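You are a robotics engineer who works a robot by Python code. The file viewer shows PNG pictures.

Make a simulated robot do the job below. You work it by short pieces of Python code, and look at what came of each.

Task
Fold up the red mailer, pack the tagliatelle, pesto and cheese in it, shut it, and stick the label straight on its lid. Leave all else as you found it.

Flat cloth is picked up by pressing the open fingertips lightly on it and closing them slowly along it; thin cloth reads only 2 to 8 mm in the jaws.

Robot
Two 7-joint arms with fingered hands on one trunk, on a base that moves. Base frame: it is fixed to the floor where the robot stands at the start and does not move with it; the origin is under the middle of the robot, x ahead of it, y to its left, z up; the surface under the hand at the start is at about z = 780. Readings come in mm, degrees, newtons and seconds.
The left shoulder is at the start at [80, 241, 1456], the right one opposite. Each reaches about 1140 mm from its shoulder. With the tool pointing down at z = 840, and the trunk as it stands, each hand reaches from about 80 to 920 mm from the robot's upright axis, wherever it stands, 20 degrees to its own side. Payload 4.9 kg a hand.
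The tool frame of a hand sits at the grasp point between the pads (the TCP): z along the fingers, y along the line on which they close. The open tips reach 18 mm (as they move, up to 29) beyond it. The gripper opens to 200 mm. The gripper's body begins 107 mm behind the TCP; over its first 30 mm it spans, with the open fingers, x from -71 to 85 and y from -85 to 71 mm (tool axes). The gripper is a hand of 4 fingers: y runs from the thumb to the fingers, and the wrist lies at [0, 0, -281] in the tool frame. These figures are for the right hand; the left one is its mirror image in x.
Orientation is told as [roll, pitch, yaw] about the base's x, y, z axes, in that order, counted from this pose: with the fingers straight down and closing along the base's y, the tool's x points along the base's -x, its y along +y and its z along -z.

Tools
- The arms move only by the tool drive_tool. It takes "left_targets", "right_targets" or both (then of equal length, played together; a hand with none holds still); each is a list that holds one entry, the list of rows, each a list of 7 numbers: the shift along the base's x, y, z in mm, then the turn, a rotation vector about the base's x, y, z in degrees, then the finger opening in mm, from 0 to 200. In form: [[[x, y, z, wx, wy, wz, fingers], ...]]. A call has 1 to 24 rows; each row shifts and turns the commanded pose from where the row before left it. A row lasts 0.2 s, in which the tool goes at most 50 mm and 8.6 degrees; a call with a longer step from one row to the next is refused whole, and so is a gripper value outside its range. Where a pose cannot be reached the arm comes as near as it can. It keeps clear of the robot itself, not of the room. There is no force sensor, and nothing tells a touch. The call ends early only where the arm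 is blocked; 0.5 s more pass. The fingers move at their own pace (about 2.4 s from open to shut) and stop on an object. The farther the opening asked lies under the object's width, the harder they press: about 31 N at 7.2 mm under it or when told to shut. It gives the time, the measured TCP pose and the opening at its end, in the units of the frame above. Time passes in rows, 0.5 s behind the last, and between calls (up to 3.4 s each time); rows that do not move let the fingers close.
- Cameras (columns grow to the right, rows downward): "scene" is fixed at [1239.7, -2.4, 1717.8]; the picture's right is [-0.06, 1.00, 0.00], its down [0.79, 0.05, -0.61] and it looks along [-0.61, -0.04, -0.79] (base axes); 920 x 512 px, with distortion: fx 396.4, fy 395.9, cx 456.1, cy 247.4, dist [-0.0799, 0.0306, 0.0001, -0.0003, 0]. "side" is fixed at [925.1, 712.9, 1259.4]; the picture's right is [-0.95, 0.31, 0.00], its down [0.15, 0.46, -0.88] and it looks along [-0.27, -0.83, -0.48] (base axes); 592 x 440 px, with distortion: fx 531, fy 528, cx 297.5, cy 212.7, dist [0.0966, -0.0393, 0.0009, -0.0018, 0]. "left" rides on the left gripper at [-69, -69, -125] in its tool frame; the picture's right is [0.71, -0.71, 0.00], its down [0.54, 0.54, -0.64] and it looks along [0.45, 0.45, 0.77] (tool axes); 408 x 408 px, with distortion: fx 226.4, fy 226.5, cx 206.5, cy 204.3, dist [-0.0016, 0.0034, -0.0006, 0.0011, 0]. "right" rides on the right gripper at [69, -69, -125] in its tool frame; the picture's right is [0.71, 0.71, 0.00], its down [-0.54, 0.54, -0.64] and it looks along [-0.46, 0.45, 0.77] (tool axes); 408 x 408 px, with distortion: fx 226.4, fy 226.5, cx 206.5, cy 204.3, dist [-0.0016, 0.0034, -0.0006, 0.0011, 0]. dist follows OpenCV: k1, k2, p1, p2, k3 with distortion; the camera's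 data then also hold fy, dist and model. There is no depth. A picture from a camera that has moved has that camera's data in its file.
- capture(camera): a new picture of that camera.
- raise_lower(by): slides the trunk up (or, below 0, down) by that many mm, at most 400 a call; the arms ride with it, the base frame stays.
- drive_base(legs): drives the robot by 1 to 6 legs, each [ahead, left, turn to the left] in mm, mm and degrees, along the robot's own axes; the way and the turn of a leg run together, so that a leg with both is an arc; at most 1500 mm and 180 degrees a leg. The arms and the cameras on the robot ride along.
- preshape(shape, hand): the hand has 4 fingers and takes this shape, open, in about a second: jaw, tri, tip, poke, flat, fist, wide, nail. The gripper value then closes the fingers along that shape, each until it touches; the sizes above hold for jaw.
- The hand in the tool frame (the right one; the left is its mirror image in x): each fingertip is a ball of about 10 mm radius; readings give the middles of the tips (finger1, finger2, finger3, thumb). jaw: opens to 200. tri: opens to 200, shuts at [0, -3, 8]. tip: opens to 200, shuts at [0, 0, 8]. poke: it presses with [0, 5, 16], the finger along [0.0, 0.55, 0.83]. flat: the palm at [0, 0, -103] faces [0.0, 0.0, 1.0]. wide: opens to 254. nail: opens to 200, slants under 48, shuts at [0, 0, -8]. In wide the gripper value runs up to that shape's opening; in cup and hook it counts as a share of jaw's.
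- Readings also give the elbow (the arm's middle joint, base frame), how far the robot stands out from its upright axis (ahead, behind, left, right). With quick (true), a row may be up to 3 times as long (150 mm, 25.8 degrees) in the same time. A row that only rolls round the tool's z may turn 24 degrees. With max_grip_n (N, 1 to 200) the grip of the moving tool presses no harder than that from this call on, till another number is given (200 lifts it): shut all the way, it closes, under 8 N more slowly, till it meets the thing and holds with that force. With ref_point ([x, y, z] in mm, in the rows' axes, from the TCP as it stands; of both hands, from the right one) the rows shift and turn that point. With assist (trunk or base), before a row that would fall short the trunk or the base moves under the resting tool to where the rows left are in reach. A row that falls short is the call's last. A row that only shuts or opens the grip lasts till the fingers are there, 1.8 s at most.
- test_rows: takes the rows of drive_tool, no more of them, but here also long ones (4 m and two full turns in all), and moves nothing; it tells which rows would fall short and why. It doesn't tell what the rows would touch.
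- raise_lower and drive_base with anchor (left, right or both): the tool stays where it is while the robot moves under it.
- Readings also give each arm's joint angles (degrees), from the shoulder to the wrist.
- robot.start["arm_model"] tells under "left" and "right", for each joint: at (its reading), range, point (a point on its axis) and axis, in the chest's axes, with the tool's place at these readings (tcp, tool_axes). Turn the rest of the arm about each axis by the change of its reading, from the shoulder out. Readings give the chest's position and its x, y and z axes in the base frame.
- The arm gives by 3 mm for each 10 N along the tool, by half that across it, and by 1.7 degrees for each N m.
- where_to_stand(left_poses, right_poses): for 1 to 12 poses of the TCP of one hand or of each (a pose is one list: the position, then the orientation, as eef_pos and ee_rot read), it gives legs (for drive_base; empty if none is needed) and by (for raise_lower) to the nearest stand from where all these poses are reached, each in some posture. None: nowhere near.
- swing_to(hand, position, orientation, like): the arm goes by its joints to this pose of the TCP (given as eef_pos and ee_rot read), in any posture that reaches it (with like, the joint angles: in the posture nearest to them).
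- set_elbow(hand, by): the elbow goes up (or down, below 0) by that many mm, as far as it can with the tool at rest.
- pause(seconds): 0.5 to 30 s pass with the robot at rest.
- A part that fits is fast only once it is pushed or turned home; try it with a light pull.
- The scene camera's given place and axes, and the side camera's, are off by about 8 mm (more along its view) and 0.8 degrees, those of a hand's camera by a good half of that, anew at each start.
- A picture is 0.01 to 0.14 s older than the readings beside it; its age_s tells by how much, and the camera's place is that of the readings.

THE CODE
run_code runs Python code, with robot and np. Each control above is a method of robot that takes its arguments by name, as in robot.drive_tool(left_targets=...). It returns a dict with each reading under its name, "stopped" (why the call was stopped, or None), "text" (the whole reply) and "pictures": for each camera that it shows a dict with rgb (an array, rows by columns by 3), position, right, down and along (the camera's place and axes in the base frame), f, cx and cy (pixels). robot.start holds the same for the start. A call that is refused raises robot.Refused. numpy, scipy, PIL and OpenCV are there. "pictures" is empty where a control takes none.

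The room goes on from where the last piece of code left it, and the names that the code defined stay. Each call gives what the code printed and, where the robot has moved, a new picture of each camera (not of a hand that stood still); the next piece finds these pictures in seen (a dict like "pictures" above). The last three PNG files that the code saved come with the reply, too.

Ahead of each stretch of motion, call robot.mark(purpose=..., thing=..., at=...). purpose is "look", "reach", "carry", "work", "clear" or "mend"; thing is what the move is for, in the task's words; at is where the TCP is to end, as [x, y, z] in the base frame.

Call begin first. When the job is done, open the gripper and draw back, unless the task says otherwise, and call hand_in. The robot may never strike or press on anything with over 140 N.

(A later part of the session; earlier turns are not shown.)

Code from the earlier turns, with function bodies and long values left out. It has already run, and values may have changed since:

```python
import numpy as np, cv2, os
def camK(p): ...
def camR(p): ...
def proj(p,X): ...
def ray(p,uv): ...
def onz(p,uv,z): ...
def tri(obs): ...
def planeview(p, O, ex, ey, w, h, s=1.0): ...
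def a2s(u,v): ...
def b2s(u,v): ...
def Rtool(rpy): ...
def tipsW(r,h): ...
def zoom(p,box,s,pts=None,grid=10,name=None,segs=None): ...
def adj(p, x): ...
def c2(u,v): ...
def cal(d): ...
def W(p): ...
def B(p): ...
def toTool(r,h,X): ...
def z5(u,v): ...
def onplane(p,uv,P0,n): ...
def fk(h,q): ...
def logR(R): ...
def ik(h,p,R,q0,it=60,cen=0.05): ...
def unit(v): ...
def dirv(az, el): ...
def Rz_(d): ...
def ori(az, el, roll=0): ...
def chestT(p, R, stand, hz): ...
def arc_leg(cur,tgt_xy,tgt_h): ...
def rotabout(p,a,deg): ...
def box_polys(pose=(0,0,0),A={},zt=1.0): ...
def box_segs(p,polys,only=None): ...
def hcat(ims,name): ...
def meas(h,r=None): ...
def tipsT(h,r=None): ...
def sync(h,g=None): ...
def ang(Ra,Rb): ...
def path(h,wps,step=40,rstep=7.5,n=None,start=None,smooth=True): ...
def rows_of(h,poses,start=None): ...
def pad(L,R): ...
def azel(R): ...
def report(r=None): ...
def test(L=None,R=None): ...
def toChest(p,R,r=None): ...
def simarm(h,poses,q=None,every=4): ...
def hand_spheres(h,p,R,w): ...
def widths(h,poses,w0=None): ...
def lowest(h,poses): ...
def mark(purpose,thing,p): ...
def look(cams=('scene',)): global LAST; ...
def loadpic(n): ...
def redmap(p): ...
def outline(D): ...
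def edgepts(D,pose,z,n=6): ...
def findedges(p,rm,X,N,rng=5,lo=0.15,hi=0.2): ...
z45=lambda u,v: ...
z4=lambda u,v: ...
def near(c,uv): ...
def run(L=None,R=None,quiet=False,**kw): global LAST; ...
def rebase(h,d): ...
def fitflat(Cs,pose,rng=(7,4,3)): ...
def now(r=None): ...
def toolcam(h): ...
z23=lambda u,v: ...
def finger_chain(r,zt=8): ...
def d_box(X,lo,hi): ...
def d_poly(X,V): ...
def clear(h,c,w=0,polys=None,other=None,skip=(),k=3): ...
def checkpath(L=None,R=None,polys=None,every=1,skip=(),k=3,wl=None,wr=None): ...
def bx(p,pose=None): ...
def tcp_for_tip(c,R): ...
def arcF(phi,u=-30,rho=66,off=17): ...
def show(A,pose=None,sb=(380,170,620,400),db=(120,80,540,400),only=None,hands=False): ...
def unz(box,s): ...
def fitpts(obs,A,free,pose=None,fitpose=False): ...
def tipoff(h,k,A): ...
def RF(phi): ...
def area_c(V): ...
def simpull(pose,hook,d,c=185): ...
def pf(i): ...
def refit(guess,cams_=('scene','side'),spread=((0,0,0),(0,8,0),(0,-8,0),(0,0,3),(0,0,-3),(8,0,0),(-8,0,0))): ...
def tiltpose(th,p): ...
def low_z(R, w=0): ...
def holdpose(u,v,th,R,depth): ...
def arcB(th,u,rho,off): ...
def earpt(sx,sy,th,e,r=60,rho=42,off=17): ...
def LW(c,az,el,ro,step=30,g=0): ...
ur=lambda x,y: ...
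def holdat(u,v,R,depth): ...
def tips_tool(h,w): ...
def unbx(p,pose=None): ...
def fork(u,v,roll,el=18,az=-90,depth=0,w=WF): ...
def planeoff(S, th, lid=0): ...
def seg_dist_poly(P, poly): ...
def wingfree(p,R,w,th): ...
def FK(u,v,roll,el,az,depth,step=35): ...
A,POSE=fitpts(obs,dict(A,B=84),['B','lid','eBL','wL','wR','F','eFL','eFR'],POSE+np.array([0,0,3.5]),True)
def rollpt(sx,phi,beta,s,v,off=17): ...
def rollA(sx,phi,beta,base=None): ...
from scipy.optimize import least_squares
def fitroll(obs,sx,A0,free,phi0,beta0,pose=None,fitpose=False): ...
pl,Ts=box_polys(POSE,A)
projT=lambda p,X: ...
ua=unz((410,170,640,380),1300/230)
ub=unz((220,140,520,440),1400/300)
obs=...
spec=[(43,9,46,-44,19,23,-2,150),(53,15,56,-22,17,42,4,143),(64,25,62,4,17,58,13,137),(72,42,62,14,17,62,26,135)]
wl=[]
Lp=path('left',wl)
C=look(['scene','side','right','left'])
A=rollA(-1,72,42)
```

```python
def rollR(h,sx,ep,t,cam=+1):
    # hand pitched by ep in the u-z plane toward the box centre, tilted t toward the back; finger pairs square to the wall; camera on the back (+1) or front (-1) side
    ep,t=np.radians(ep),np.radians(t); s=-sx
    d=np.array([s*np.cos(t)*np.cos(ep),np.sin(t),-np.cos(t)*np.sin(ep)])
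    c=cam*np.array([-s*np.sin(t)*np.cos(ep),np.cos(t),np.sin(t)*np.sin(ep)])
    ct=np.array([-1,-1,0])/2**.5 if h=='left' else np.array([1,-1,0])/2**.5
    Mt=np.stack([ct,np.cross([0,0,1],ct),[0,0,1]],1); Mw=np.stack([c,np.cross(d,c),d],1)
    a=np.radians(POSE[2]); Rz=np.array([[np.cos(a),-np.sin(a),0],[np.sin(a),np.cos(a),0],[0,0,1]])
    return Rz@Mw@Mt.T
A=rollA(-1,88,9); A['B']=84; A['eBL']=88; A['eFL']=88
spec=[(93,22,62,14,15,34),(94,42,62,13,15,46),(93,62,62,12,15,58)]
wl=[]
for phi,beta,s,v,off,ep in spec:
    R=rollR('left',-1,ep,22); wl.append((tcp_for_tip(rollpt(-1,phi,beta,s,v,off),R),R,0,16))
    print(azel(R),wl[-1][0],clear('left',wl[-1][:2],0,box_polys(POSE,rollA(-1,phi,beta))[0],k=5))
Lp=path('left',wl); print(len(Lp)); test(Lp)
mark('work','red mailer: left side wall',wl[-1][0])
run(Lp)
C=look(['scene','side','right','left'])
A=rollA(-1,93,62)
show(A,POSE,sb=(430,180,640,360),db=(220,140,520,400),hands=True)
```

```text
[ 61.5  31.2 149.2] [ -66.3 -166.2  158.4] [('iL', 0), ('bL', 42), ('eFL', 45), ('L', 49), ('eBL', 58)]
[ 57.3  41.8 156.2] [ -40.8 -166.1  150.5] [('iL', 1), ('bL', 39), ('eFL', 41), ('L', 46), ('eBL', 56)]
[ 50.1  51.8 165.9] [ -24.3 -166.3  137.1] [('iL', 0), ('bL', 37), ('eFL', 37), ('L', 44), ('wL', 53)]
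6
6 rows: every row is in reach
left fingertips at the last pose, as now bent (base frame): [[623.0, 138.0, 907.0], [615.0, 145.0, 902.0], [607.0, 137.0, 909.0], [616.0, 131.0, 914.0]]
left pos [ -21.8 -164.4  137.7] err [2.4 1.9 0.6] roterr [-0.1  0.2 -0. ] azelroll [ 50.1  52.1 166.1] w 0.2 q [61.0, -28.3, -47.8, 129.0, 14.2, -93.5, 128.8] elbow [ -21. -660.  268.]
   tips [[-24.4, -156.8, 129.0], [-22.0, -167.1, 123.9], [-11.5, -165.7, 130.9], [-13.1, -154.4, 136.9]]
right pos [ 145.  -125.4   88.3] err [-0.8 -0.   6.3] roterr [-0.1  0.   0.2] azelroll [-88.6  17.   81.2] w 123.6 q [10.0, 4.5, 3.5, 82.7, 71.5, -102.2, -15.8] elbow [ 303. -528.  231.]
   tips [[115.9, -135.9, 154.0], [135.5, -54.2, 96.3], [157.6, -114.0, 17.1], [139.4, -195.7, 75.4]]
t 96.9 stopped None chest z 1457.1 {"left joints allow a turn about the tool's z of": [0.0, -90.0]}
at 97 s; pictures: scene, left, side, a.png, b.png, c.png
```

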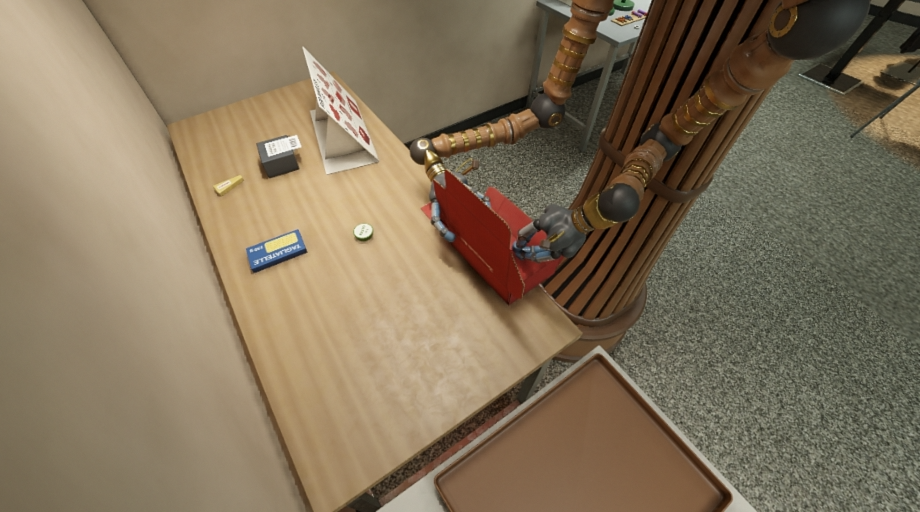

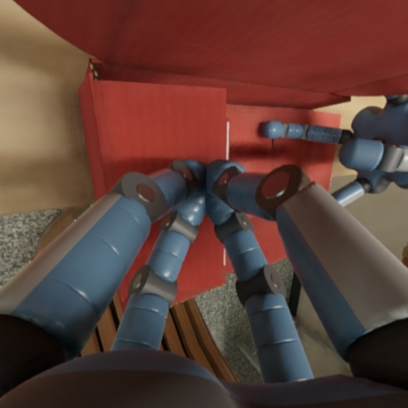

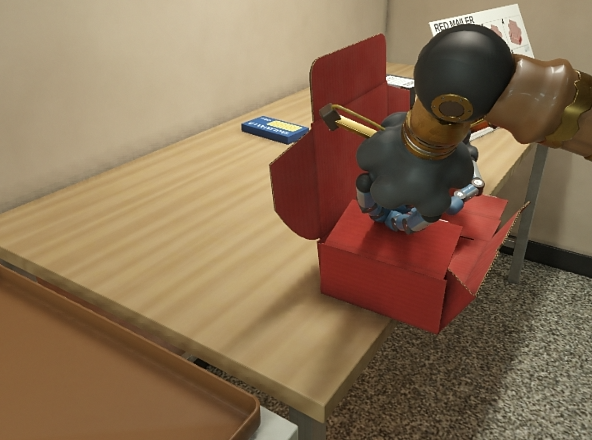

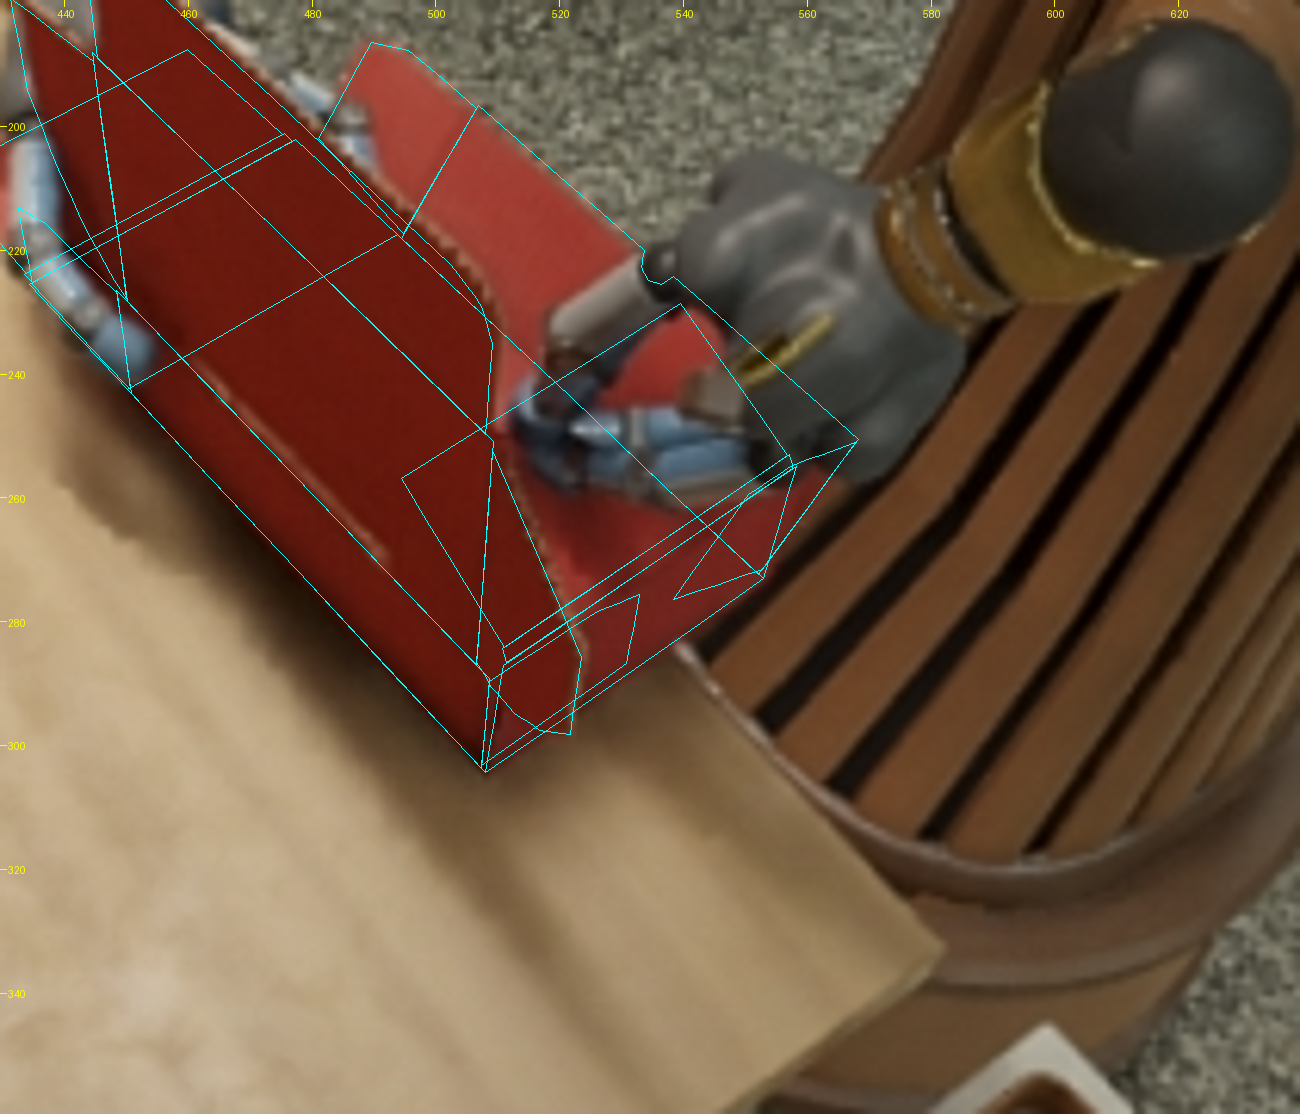

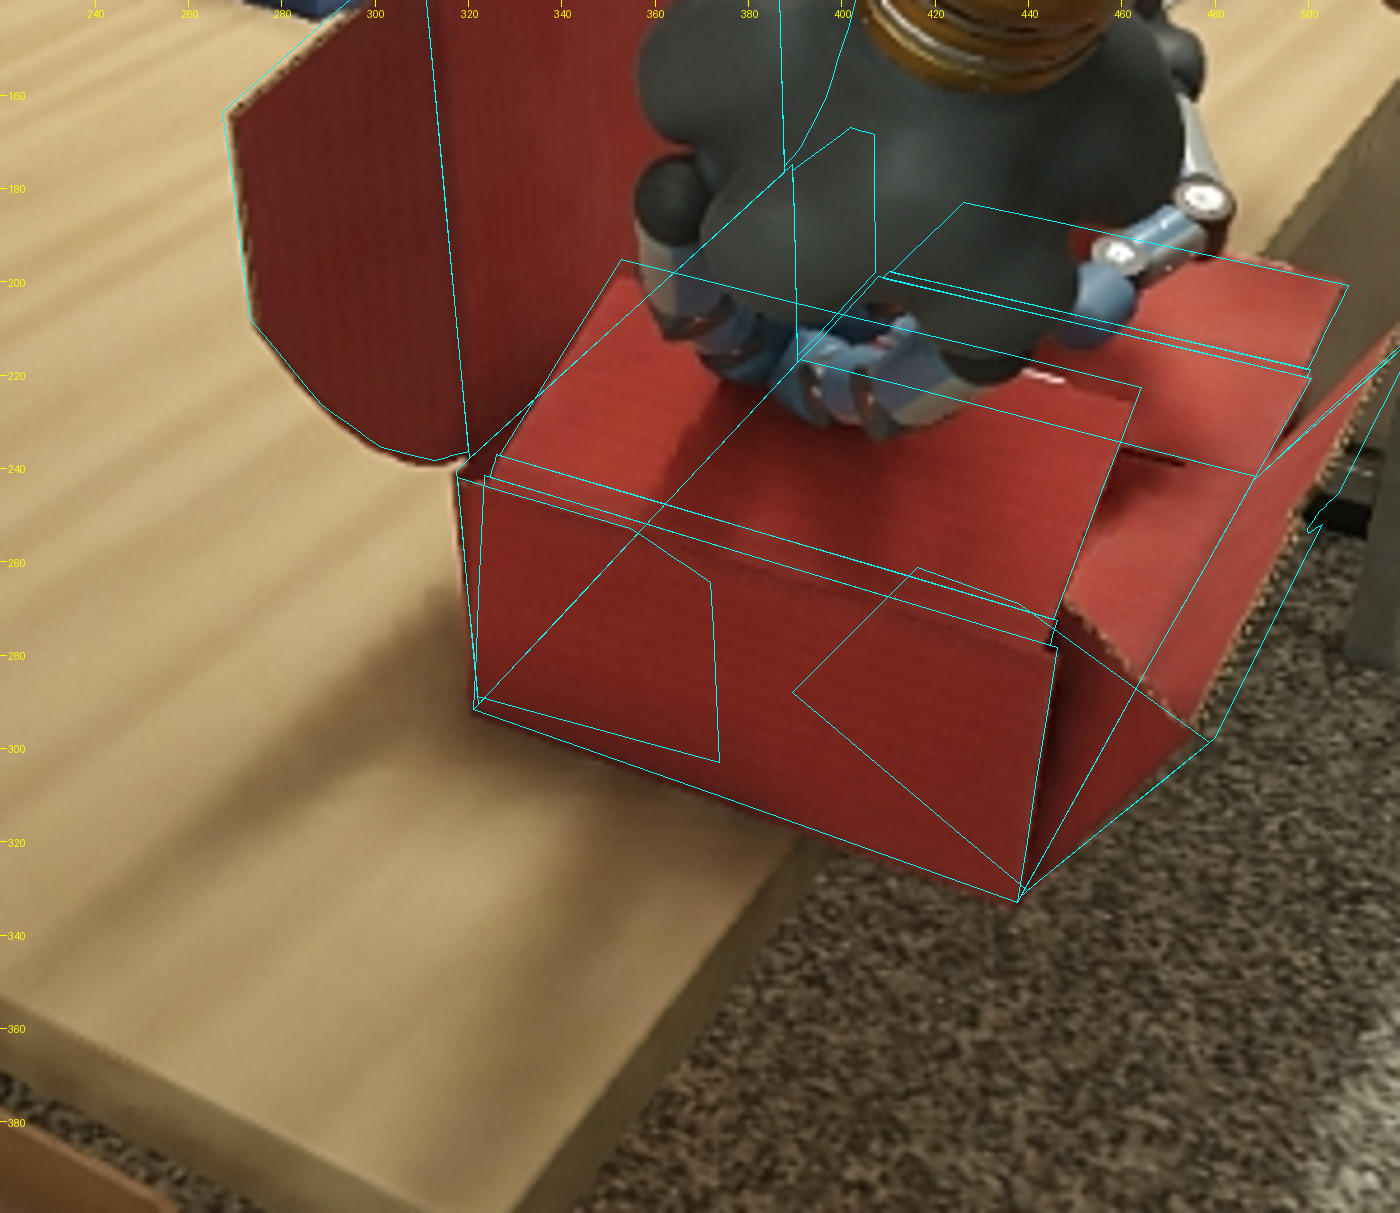

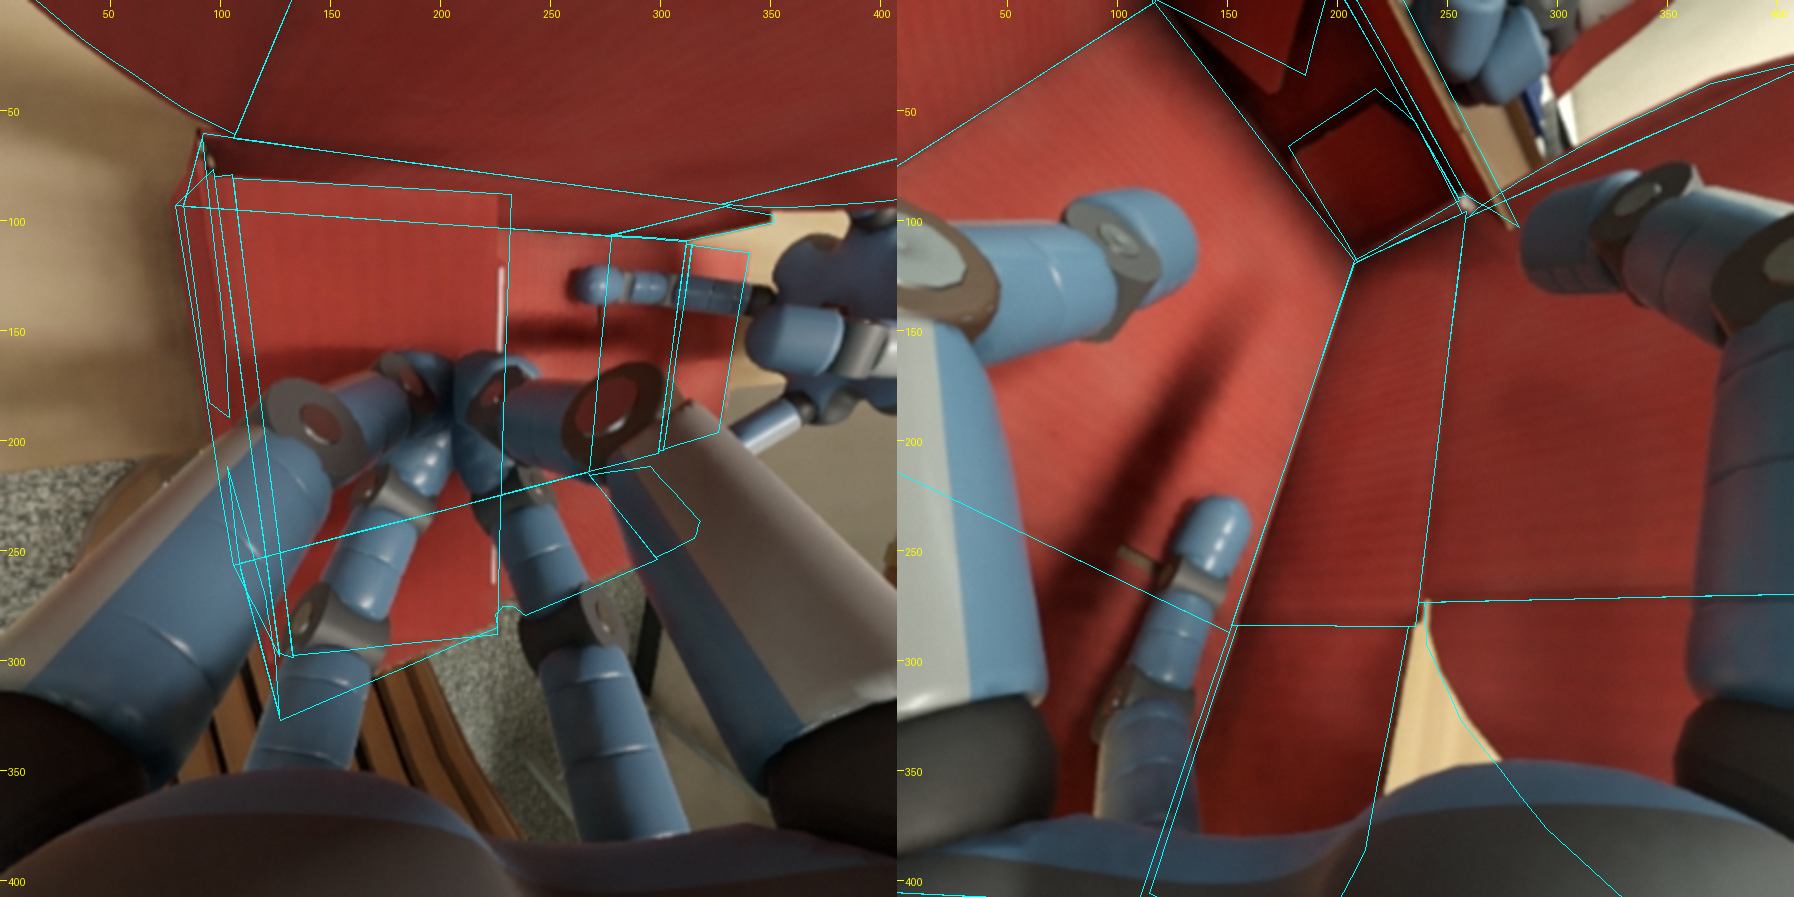

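```python
def pairpose(h,sx,which,pt,ep,t,w,cam=+1):
    # TCP pose that puts the front finger of the inner (which=+1) or outer (-1) pair at pt (T frame)
    R=rollR(h,sx,ep,t,cam); tt=tips_tool(h,w)@R.T
    a=np.radians(POSE[2]); Rz=np.array([[np.cos(a),-np.sin(a),0],[np.sin(a),np.cos(a),0],[0,0,1]])
    tb=tt@Rz; e=np.radians(ep); up=np.array([-sx*np.sin(e),0,np.cos(e)])
    i=np.argmax(which*(tb@up)-tb[:,1]); return pt-tt[i],R
def PW(which,pt,ep,w,step=12,t=22,h='left',sx=-1):
    p,R=pairpose(h,sx,which,np.array(pt,float),ep,t,w); return (p,R,w,step)
wl=[PW(1,rollpt(-1,92,68,58,-8,11.5),70,40),PW(1,rollpt(-1,92,72,51,-24,11.5),79,88),PW(-1,bx([-152,-25,84]),77,88),PW(-1,bx([-149,-25,67]),80,88),PW(-1,bx([-148,-25,53]),87,88)]
for w_,(phi,beta) in zip(wl,((92,68),(92,72),(91,88),(86,112),(85,131))):
    print(w_[0],unbx(w_[0]+tips_tool('left',w_[2])@w_[1].T).round().tolist(),clear('left',w_[:2],w_[2],box_polys(POSE,rollA(-1,phi,beta))[0],k=5))
Lp=path('left',wl,rstep=4); print(len(Lp),[round(x[2]) for x in Lp]); test(Lp)
```

```text
[ -45.5 -167.2  127.9] [[-120.0, 31.0, 121.0], [-114.0, -8.0, 106.0], [-74.0, -8.0, 121.0], [-80.0, 31.0, 136.0]] [('iL', 0), ('bL', 8), ('eFL', 14), ('L', 15), ('eBL', 28)]
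[ -66.5 -168.4  129.1] [[-159.0, 47.0, 129.0], [-154.0, -24.0, 101.0], [-79.0, -24.0, 115.0], [-84.0, 47.0, 143.0]] [('iL', 0), ('L', 18), ('bL', 18), ('eFL', 19), ('eBL', 37)]
[ -65.6 -169.4  113.8] [[-158.0, 46.0, 112.0], [-152.0, -25.0, 84.0], [-78.0, -25.0, 101.0], [-84.0, 46.0, 129.0]] [('iL', -1), ('L', 10), ('bL', 10), ('eFL', 12), ('eBL', 28)]
[ -61.  -169.2   95. ] [[-154.0, 46.0, 95.0], [-149.0, -25.0, 67.0], [-74.0, -25.0, 80.0], [-79.0, 46.0, 108.0]] [('iL', -1), ('L', 1), ('eFL', 6), ('bL', 8), ('eBL', 15)]
[ -56.9 -169.    76.7] [[-149.0, 46.0, 82.0], [-148.0, -25.0, 53.0], [-72.0, -25.0, 57.0], [-73.0, 46.0, 86.0]] [('L', -1), ('bL', -1), ('iL', 0), ('eFL', 5), ('eBL', 7)]
10 [40, 40, 40, 88, 88, 88, 88, 88, 88, 88]
10 rows: every row is in reach
left fingertips at the last pose, as now bent (base frame): [[650.0, 162.0, 849.0], [644.0, 172.0, 843.0], [635.0, 163.0, 845.0], [642.0, 153.0, 850.0]]
at 97 s; pictures: scene, side
```

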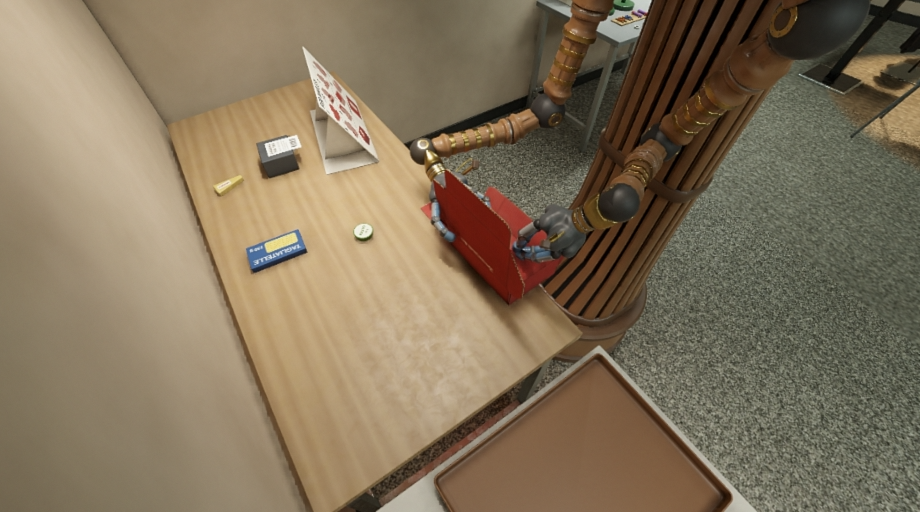

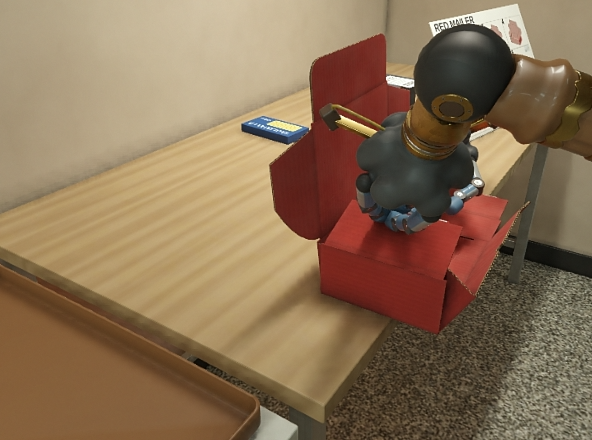

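```python
def ramp(P,g0,g1,k=None):
    k=len(P) if k is None else k
    return [(p,R,g0+(g1-g0)*min(1,(i+1)/k)) for i,(p,R,g) in enumerate(P)]
Lp=ramp(path('left',wl[:2],n=7),0,88,6)
mark('work','red mailer: left side wall',wl[-1][0])
run(Lp)
C=look(['scene','side','right','left'])
A=rollA(-1,92,72); A['F']=65
show(A,POSE,sb=(450,180,620,330),db=(260,140,500,360),hands=True)
```

```text
left pos [ -65.8 -167.   129.3] err [0.7 1.4 0.2] roterr [-0.1  0.1 -0.1] azelroll [  22.7   65.7 -162.3] w 83.7 q [60.1, -29.2, -54.4, 130.7, -9.9, -91.4, 125.6] elbow [ -14. -665.  272.]
   tips [[-101.7, -133.1, 128.1], [-95.1, -197.1, 102.4], [-19.2, -203.4, 117.6], [-33.7, -130.1, 141.5]]
right pos [ 143.5 -125.3   88.7] err [-2.3  0.   6.7] roterr [-0.1 -0.1  0.2] azelroll [-88.6  17.1  81.1] w 123.5 q [10.0, 4.4, 3.5, 82.8, 71.5, -102.2, -15.8] elbow [ 306. -528.  236.]
   tips [[114.3, -135.9, 154.3], [134.0, -54.2, 96.7], [156.8, -115.0, 19.8], [137.9, -195.6, 75.7]]
t 99.1 stopped None chest z 1456.3 {"left joints allow a turn about the tool's z of": [0.0, -80.0]}
at 99 s; pictures: scene, left, side, a.png, b.png, c.png
```

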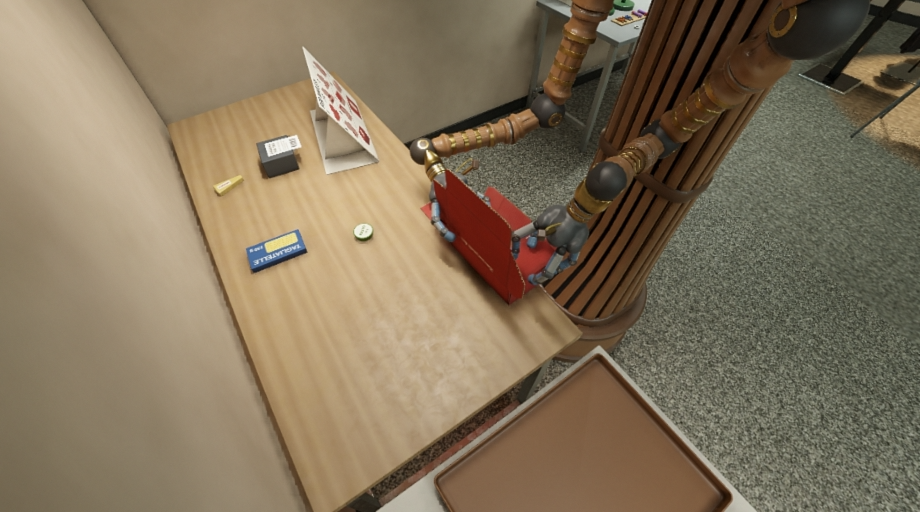

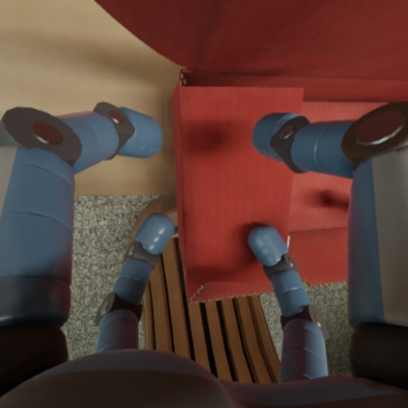

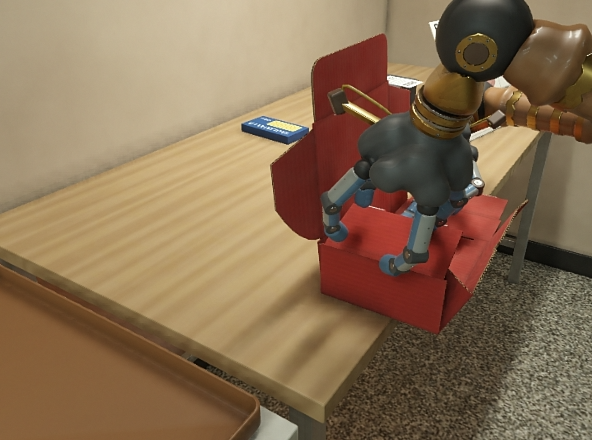

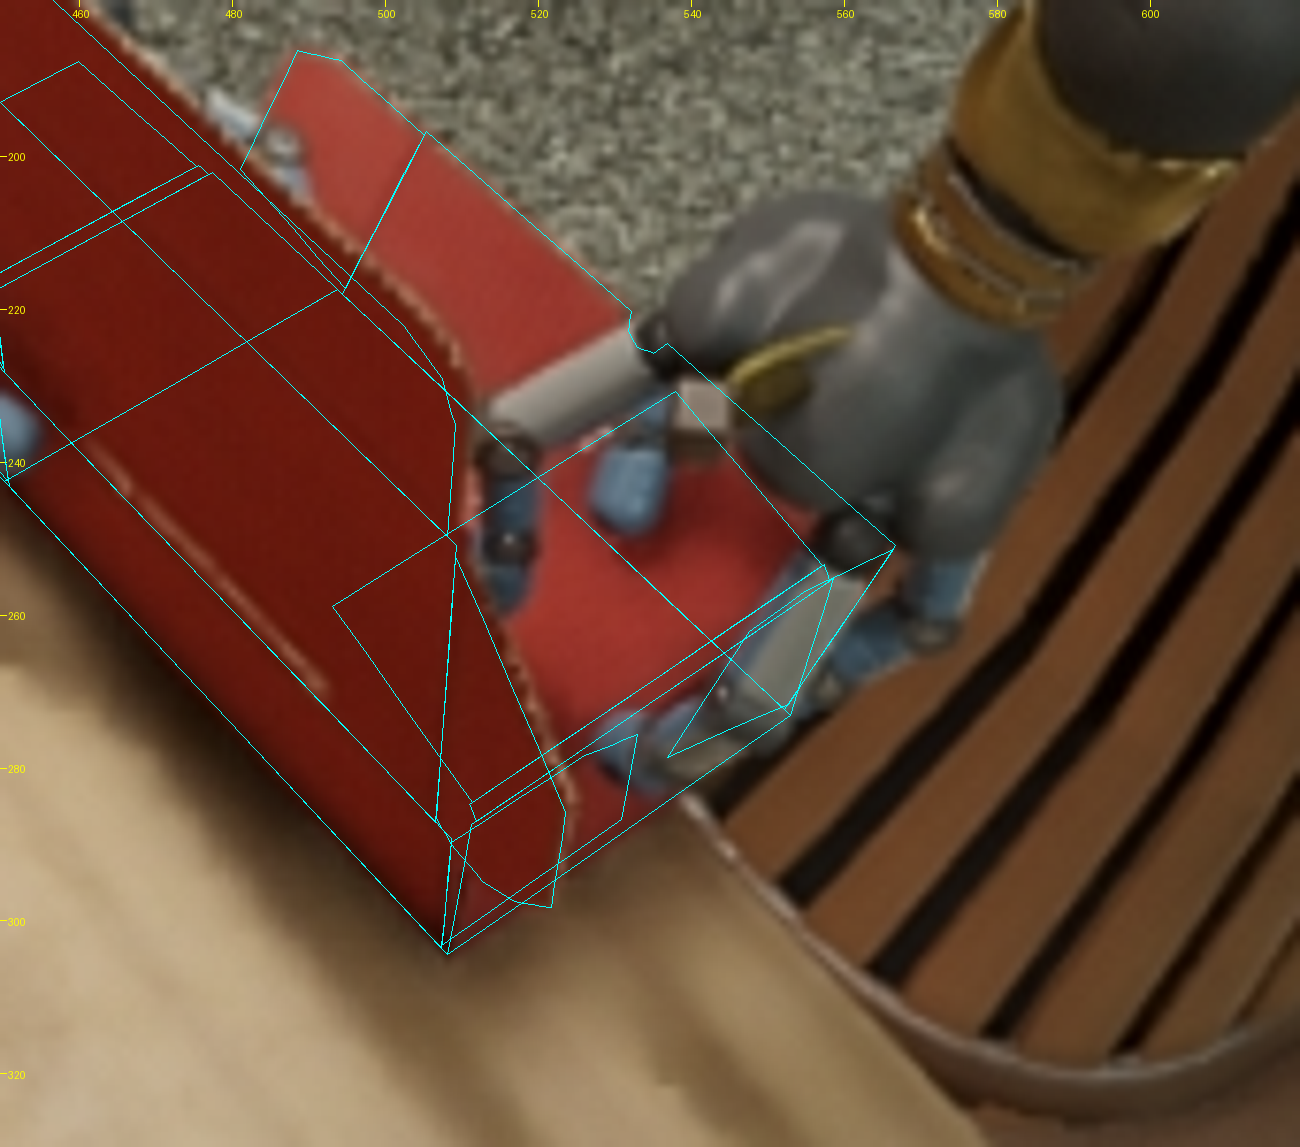

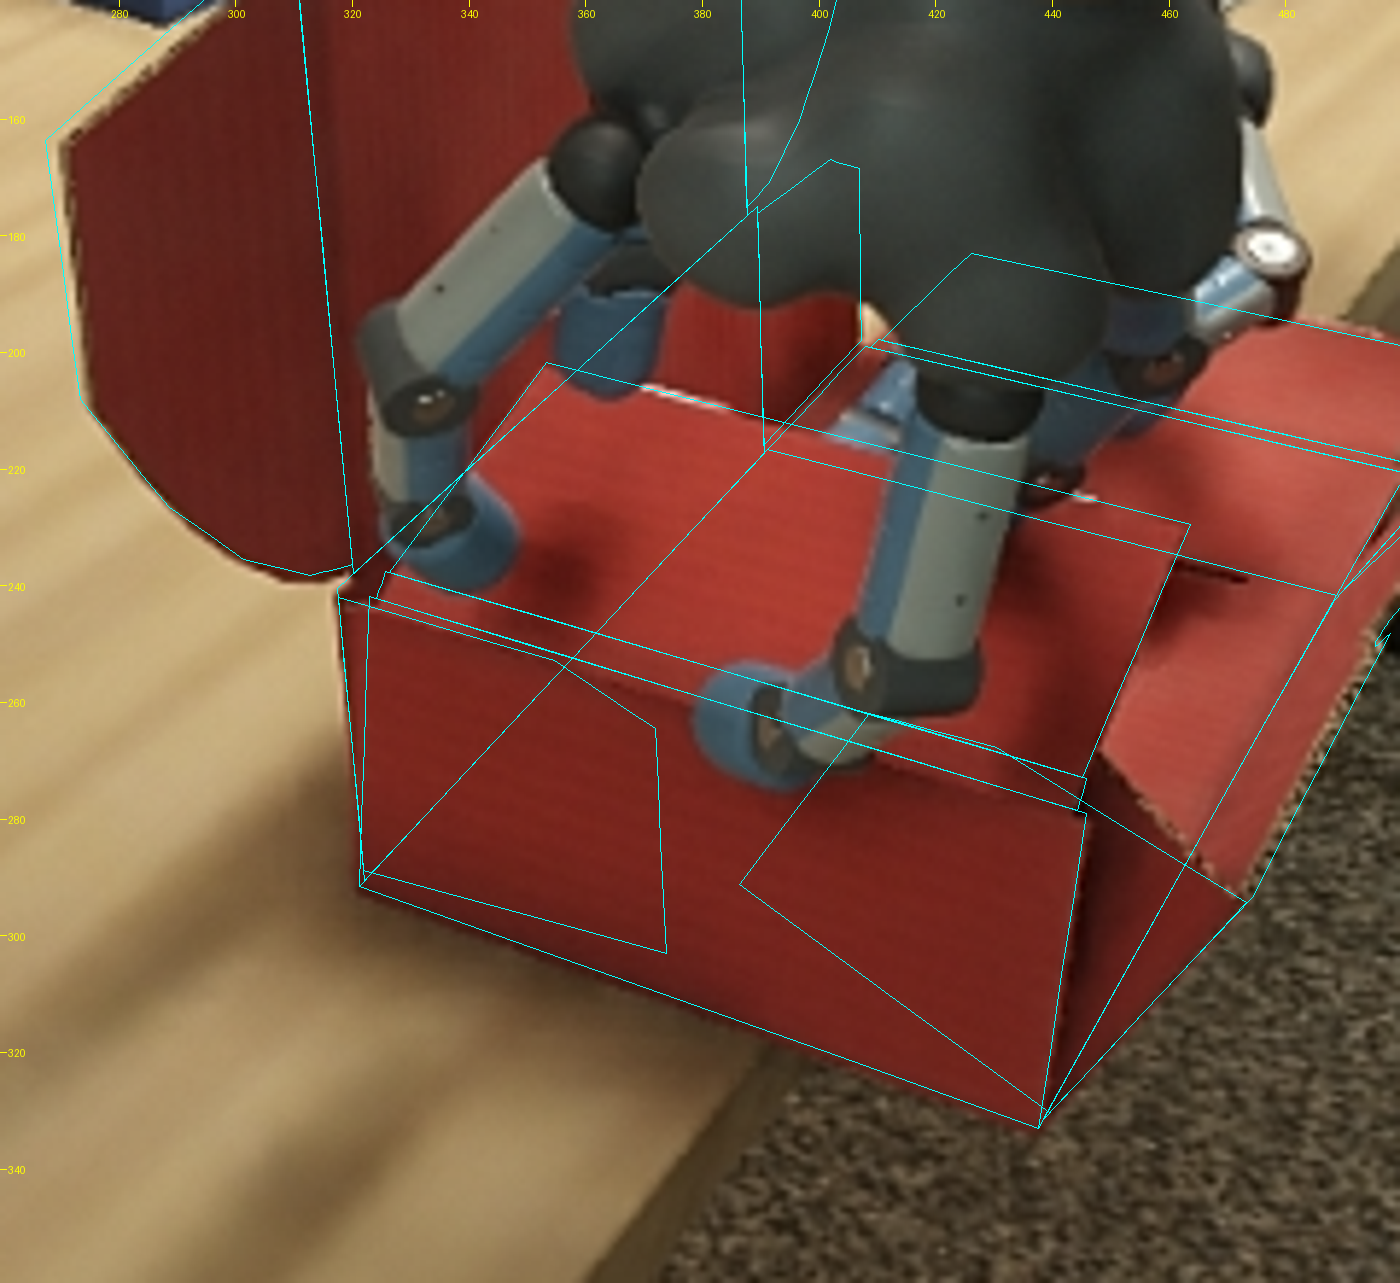

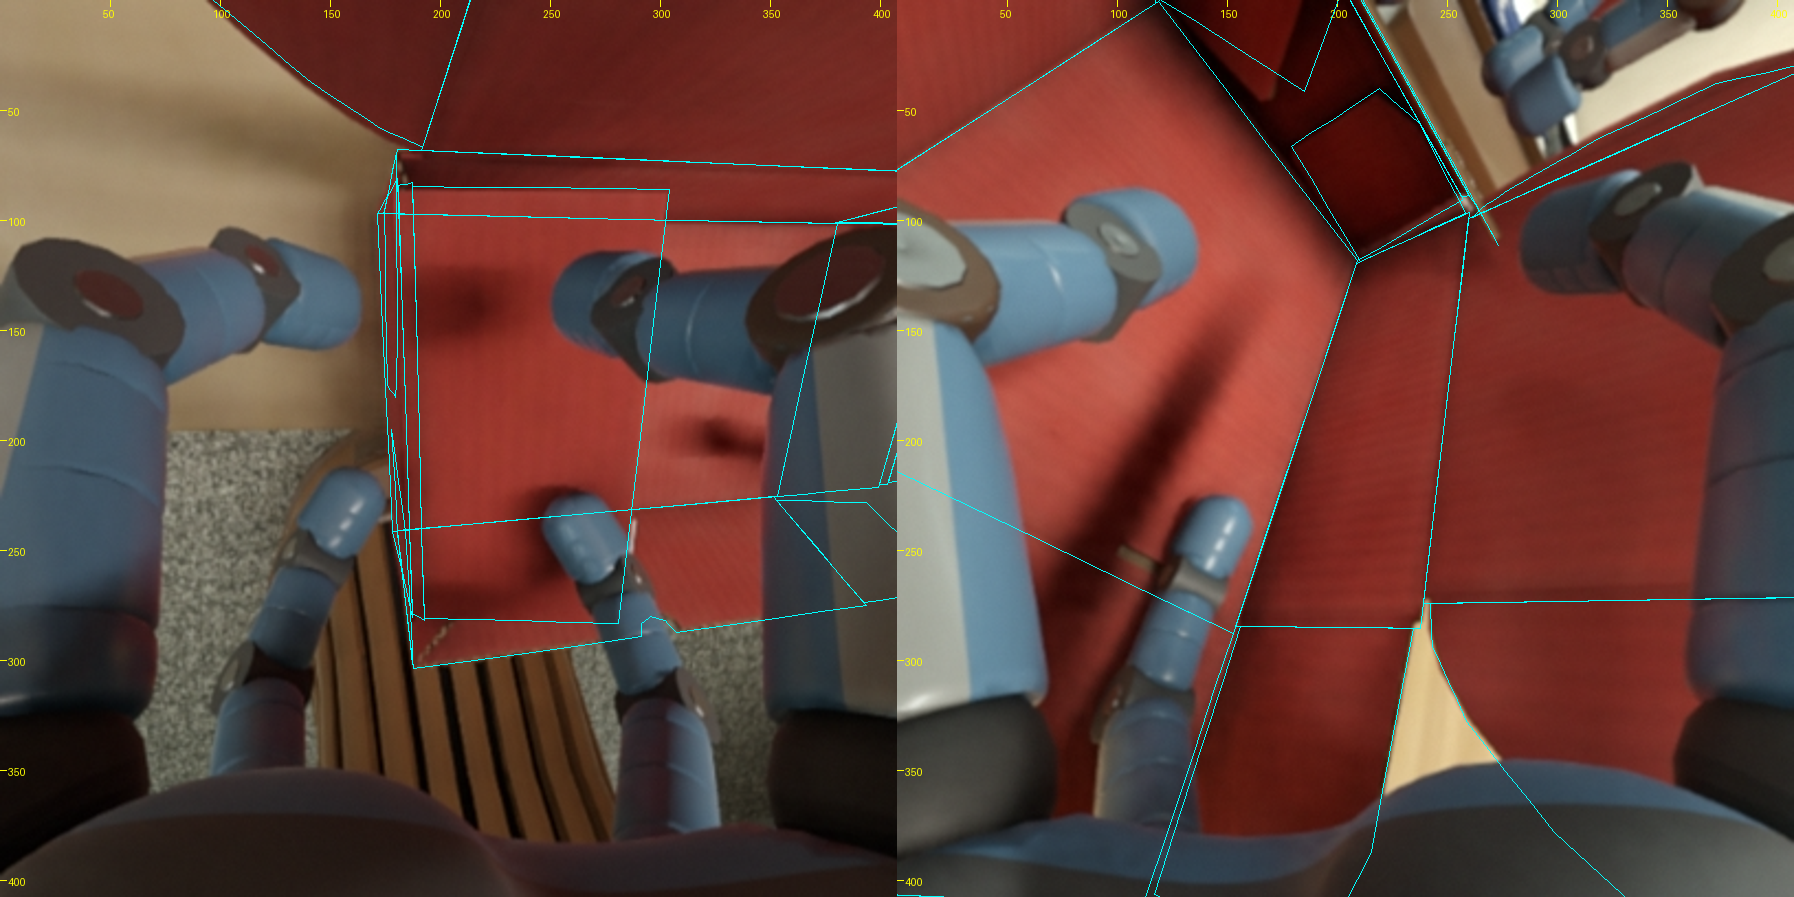

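```python
Lp=path('left',wl[2:],n=7)
mark('work','red mailer: left side wall',wl[-1][0])
run(Lp)
C=look(['scene','side','right','left'])
A=rollA(-1,85,131); A['F']=80
show(A,POSE,sb=(450,180,620,330),db=(260,140,500,360),hands=True)
```

```text
left pos [ -50.6 -174.4   98.3] err [ 6.3 -5.4 21.6] roterr [-1.4 -2.8 -0.8] azelroll [  13.2   68.7 -151.1] w 89.1 q [74.3, -45.5, -57.6, 126.2, -22.8, -80.4, 108.3] elbow [ 105. -646.  344.]
   tips [[-90.1, -137.0, 99.7], [-85.6, -208.6, 73.9], [-16.2, -196.1, 94.2], [-14.4, -134.6, 108.3]]
right pos [ 143.5 -127.2   89.1] err [-2.3 -1.9  7.1] roterr [0.6 0.1 0.4] azelroll [-88.6  16.8  80.4] w 124.2 q [9.9, 4.7, 3.4, 82.1, 71.7, -102.2, -16.6] elbow [ 305. -528.  234.]
   tips [[114.6, -138.7, 154.7], [133.8, -56.3, 98.0], [155.0, -114.5, 18.4], [138.2, -197.4, 75.3]]
t 102.0 stopped None chest z 1455.0 {"left joints allow a turn about the tool's z of": [0.0, -30.0]}
at 102 s; pictures: scene, left, side, a.png, b.png, c.png
```

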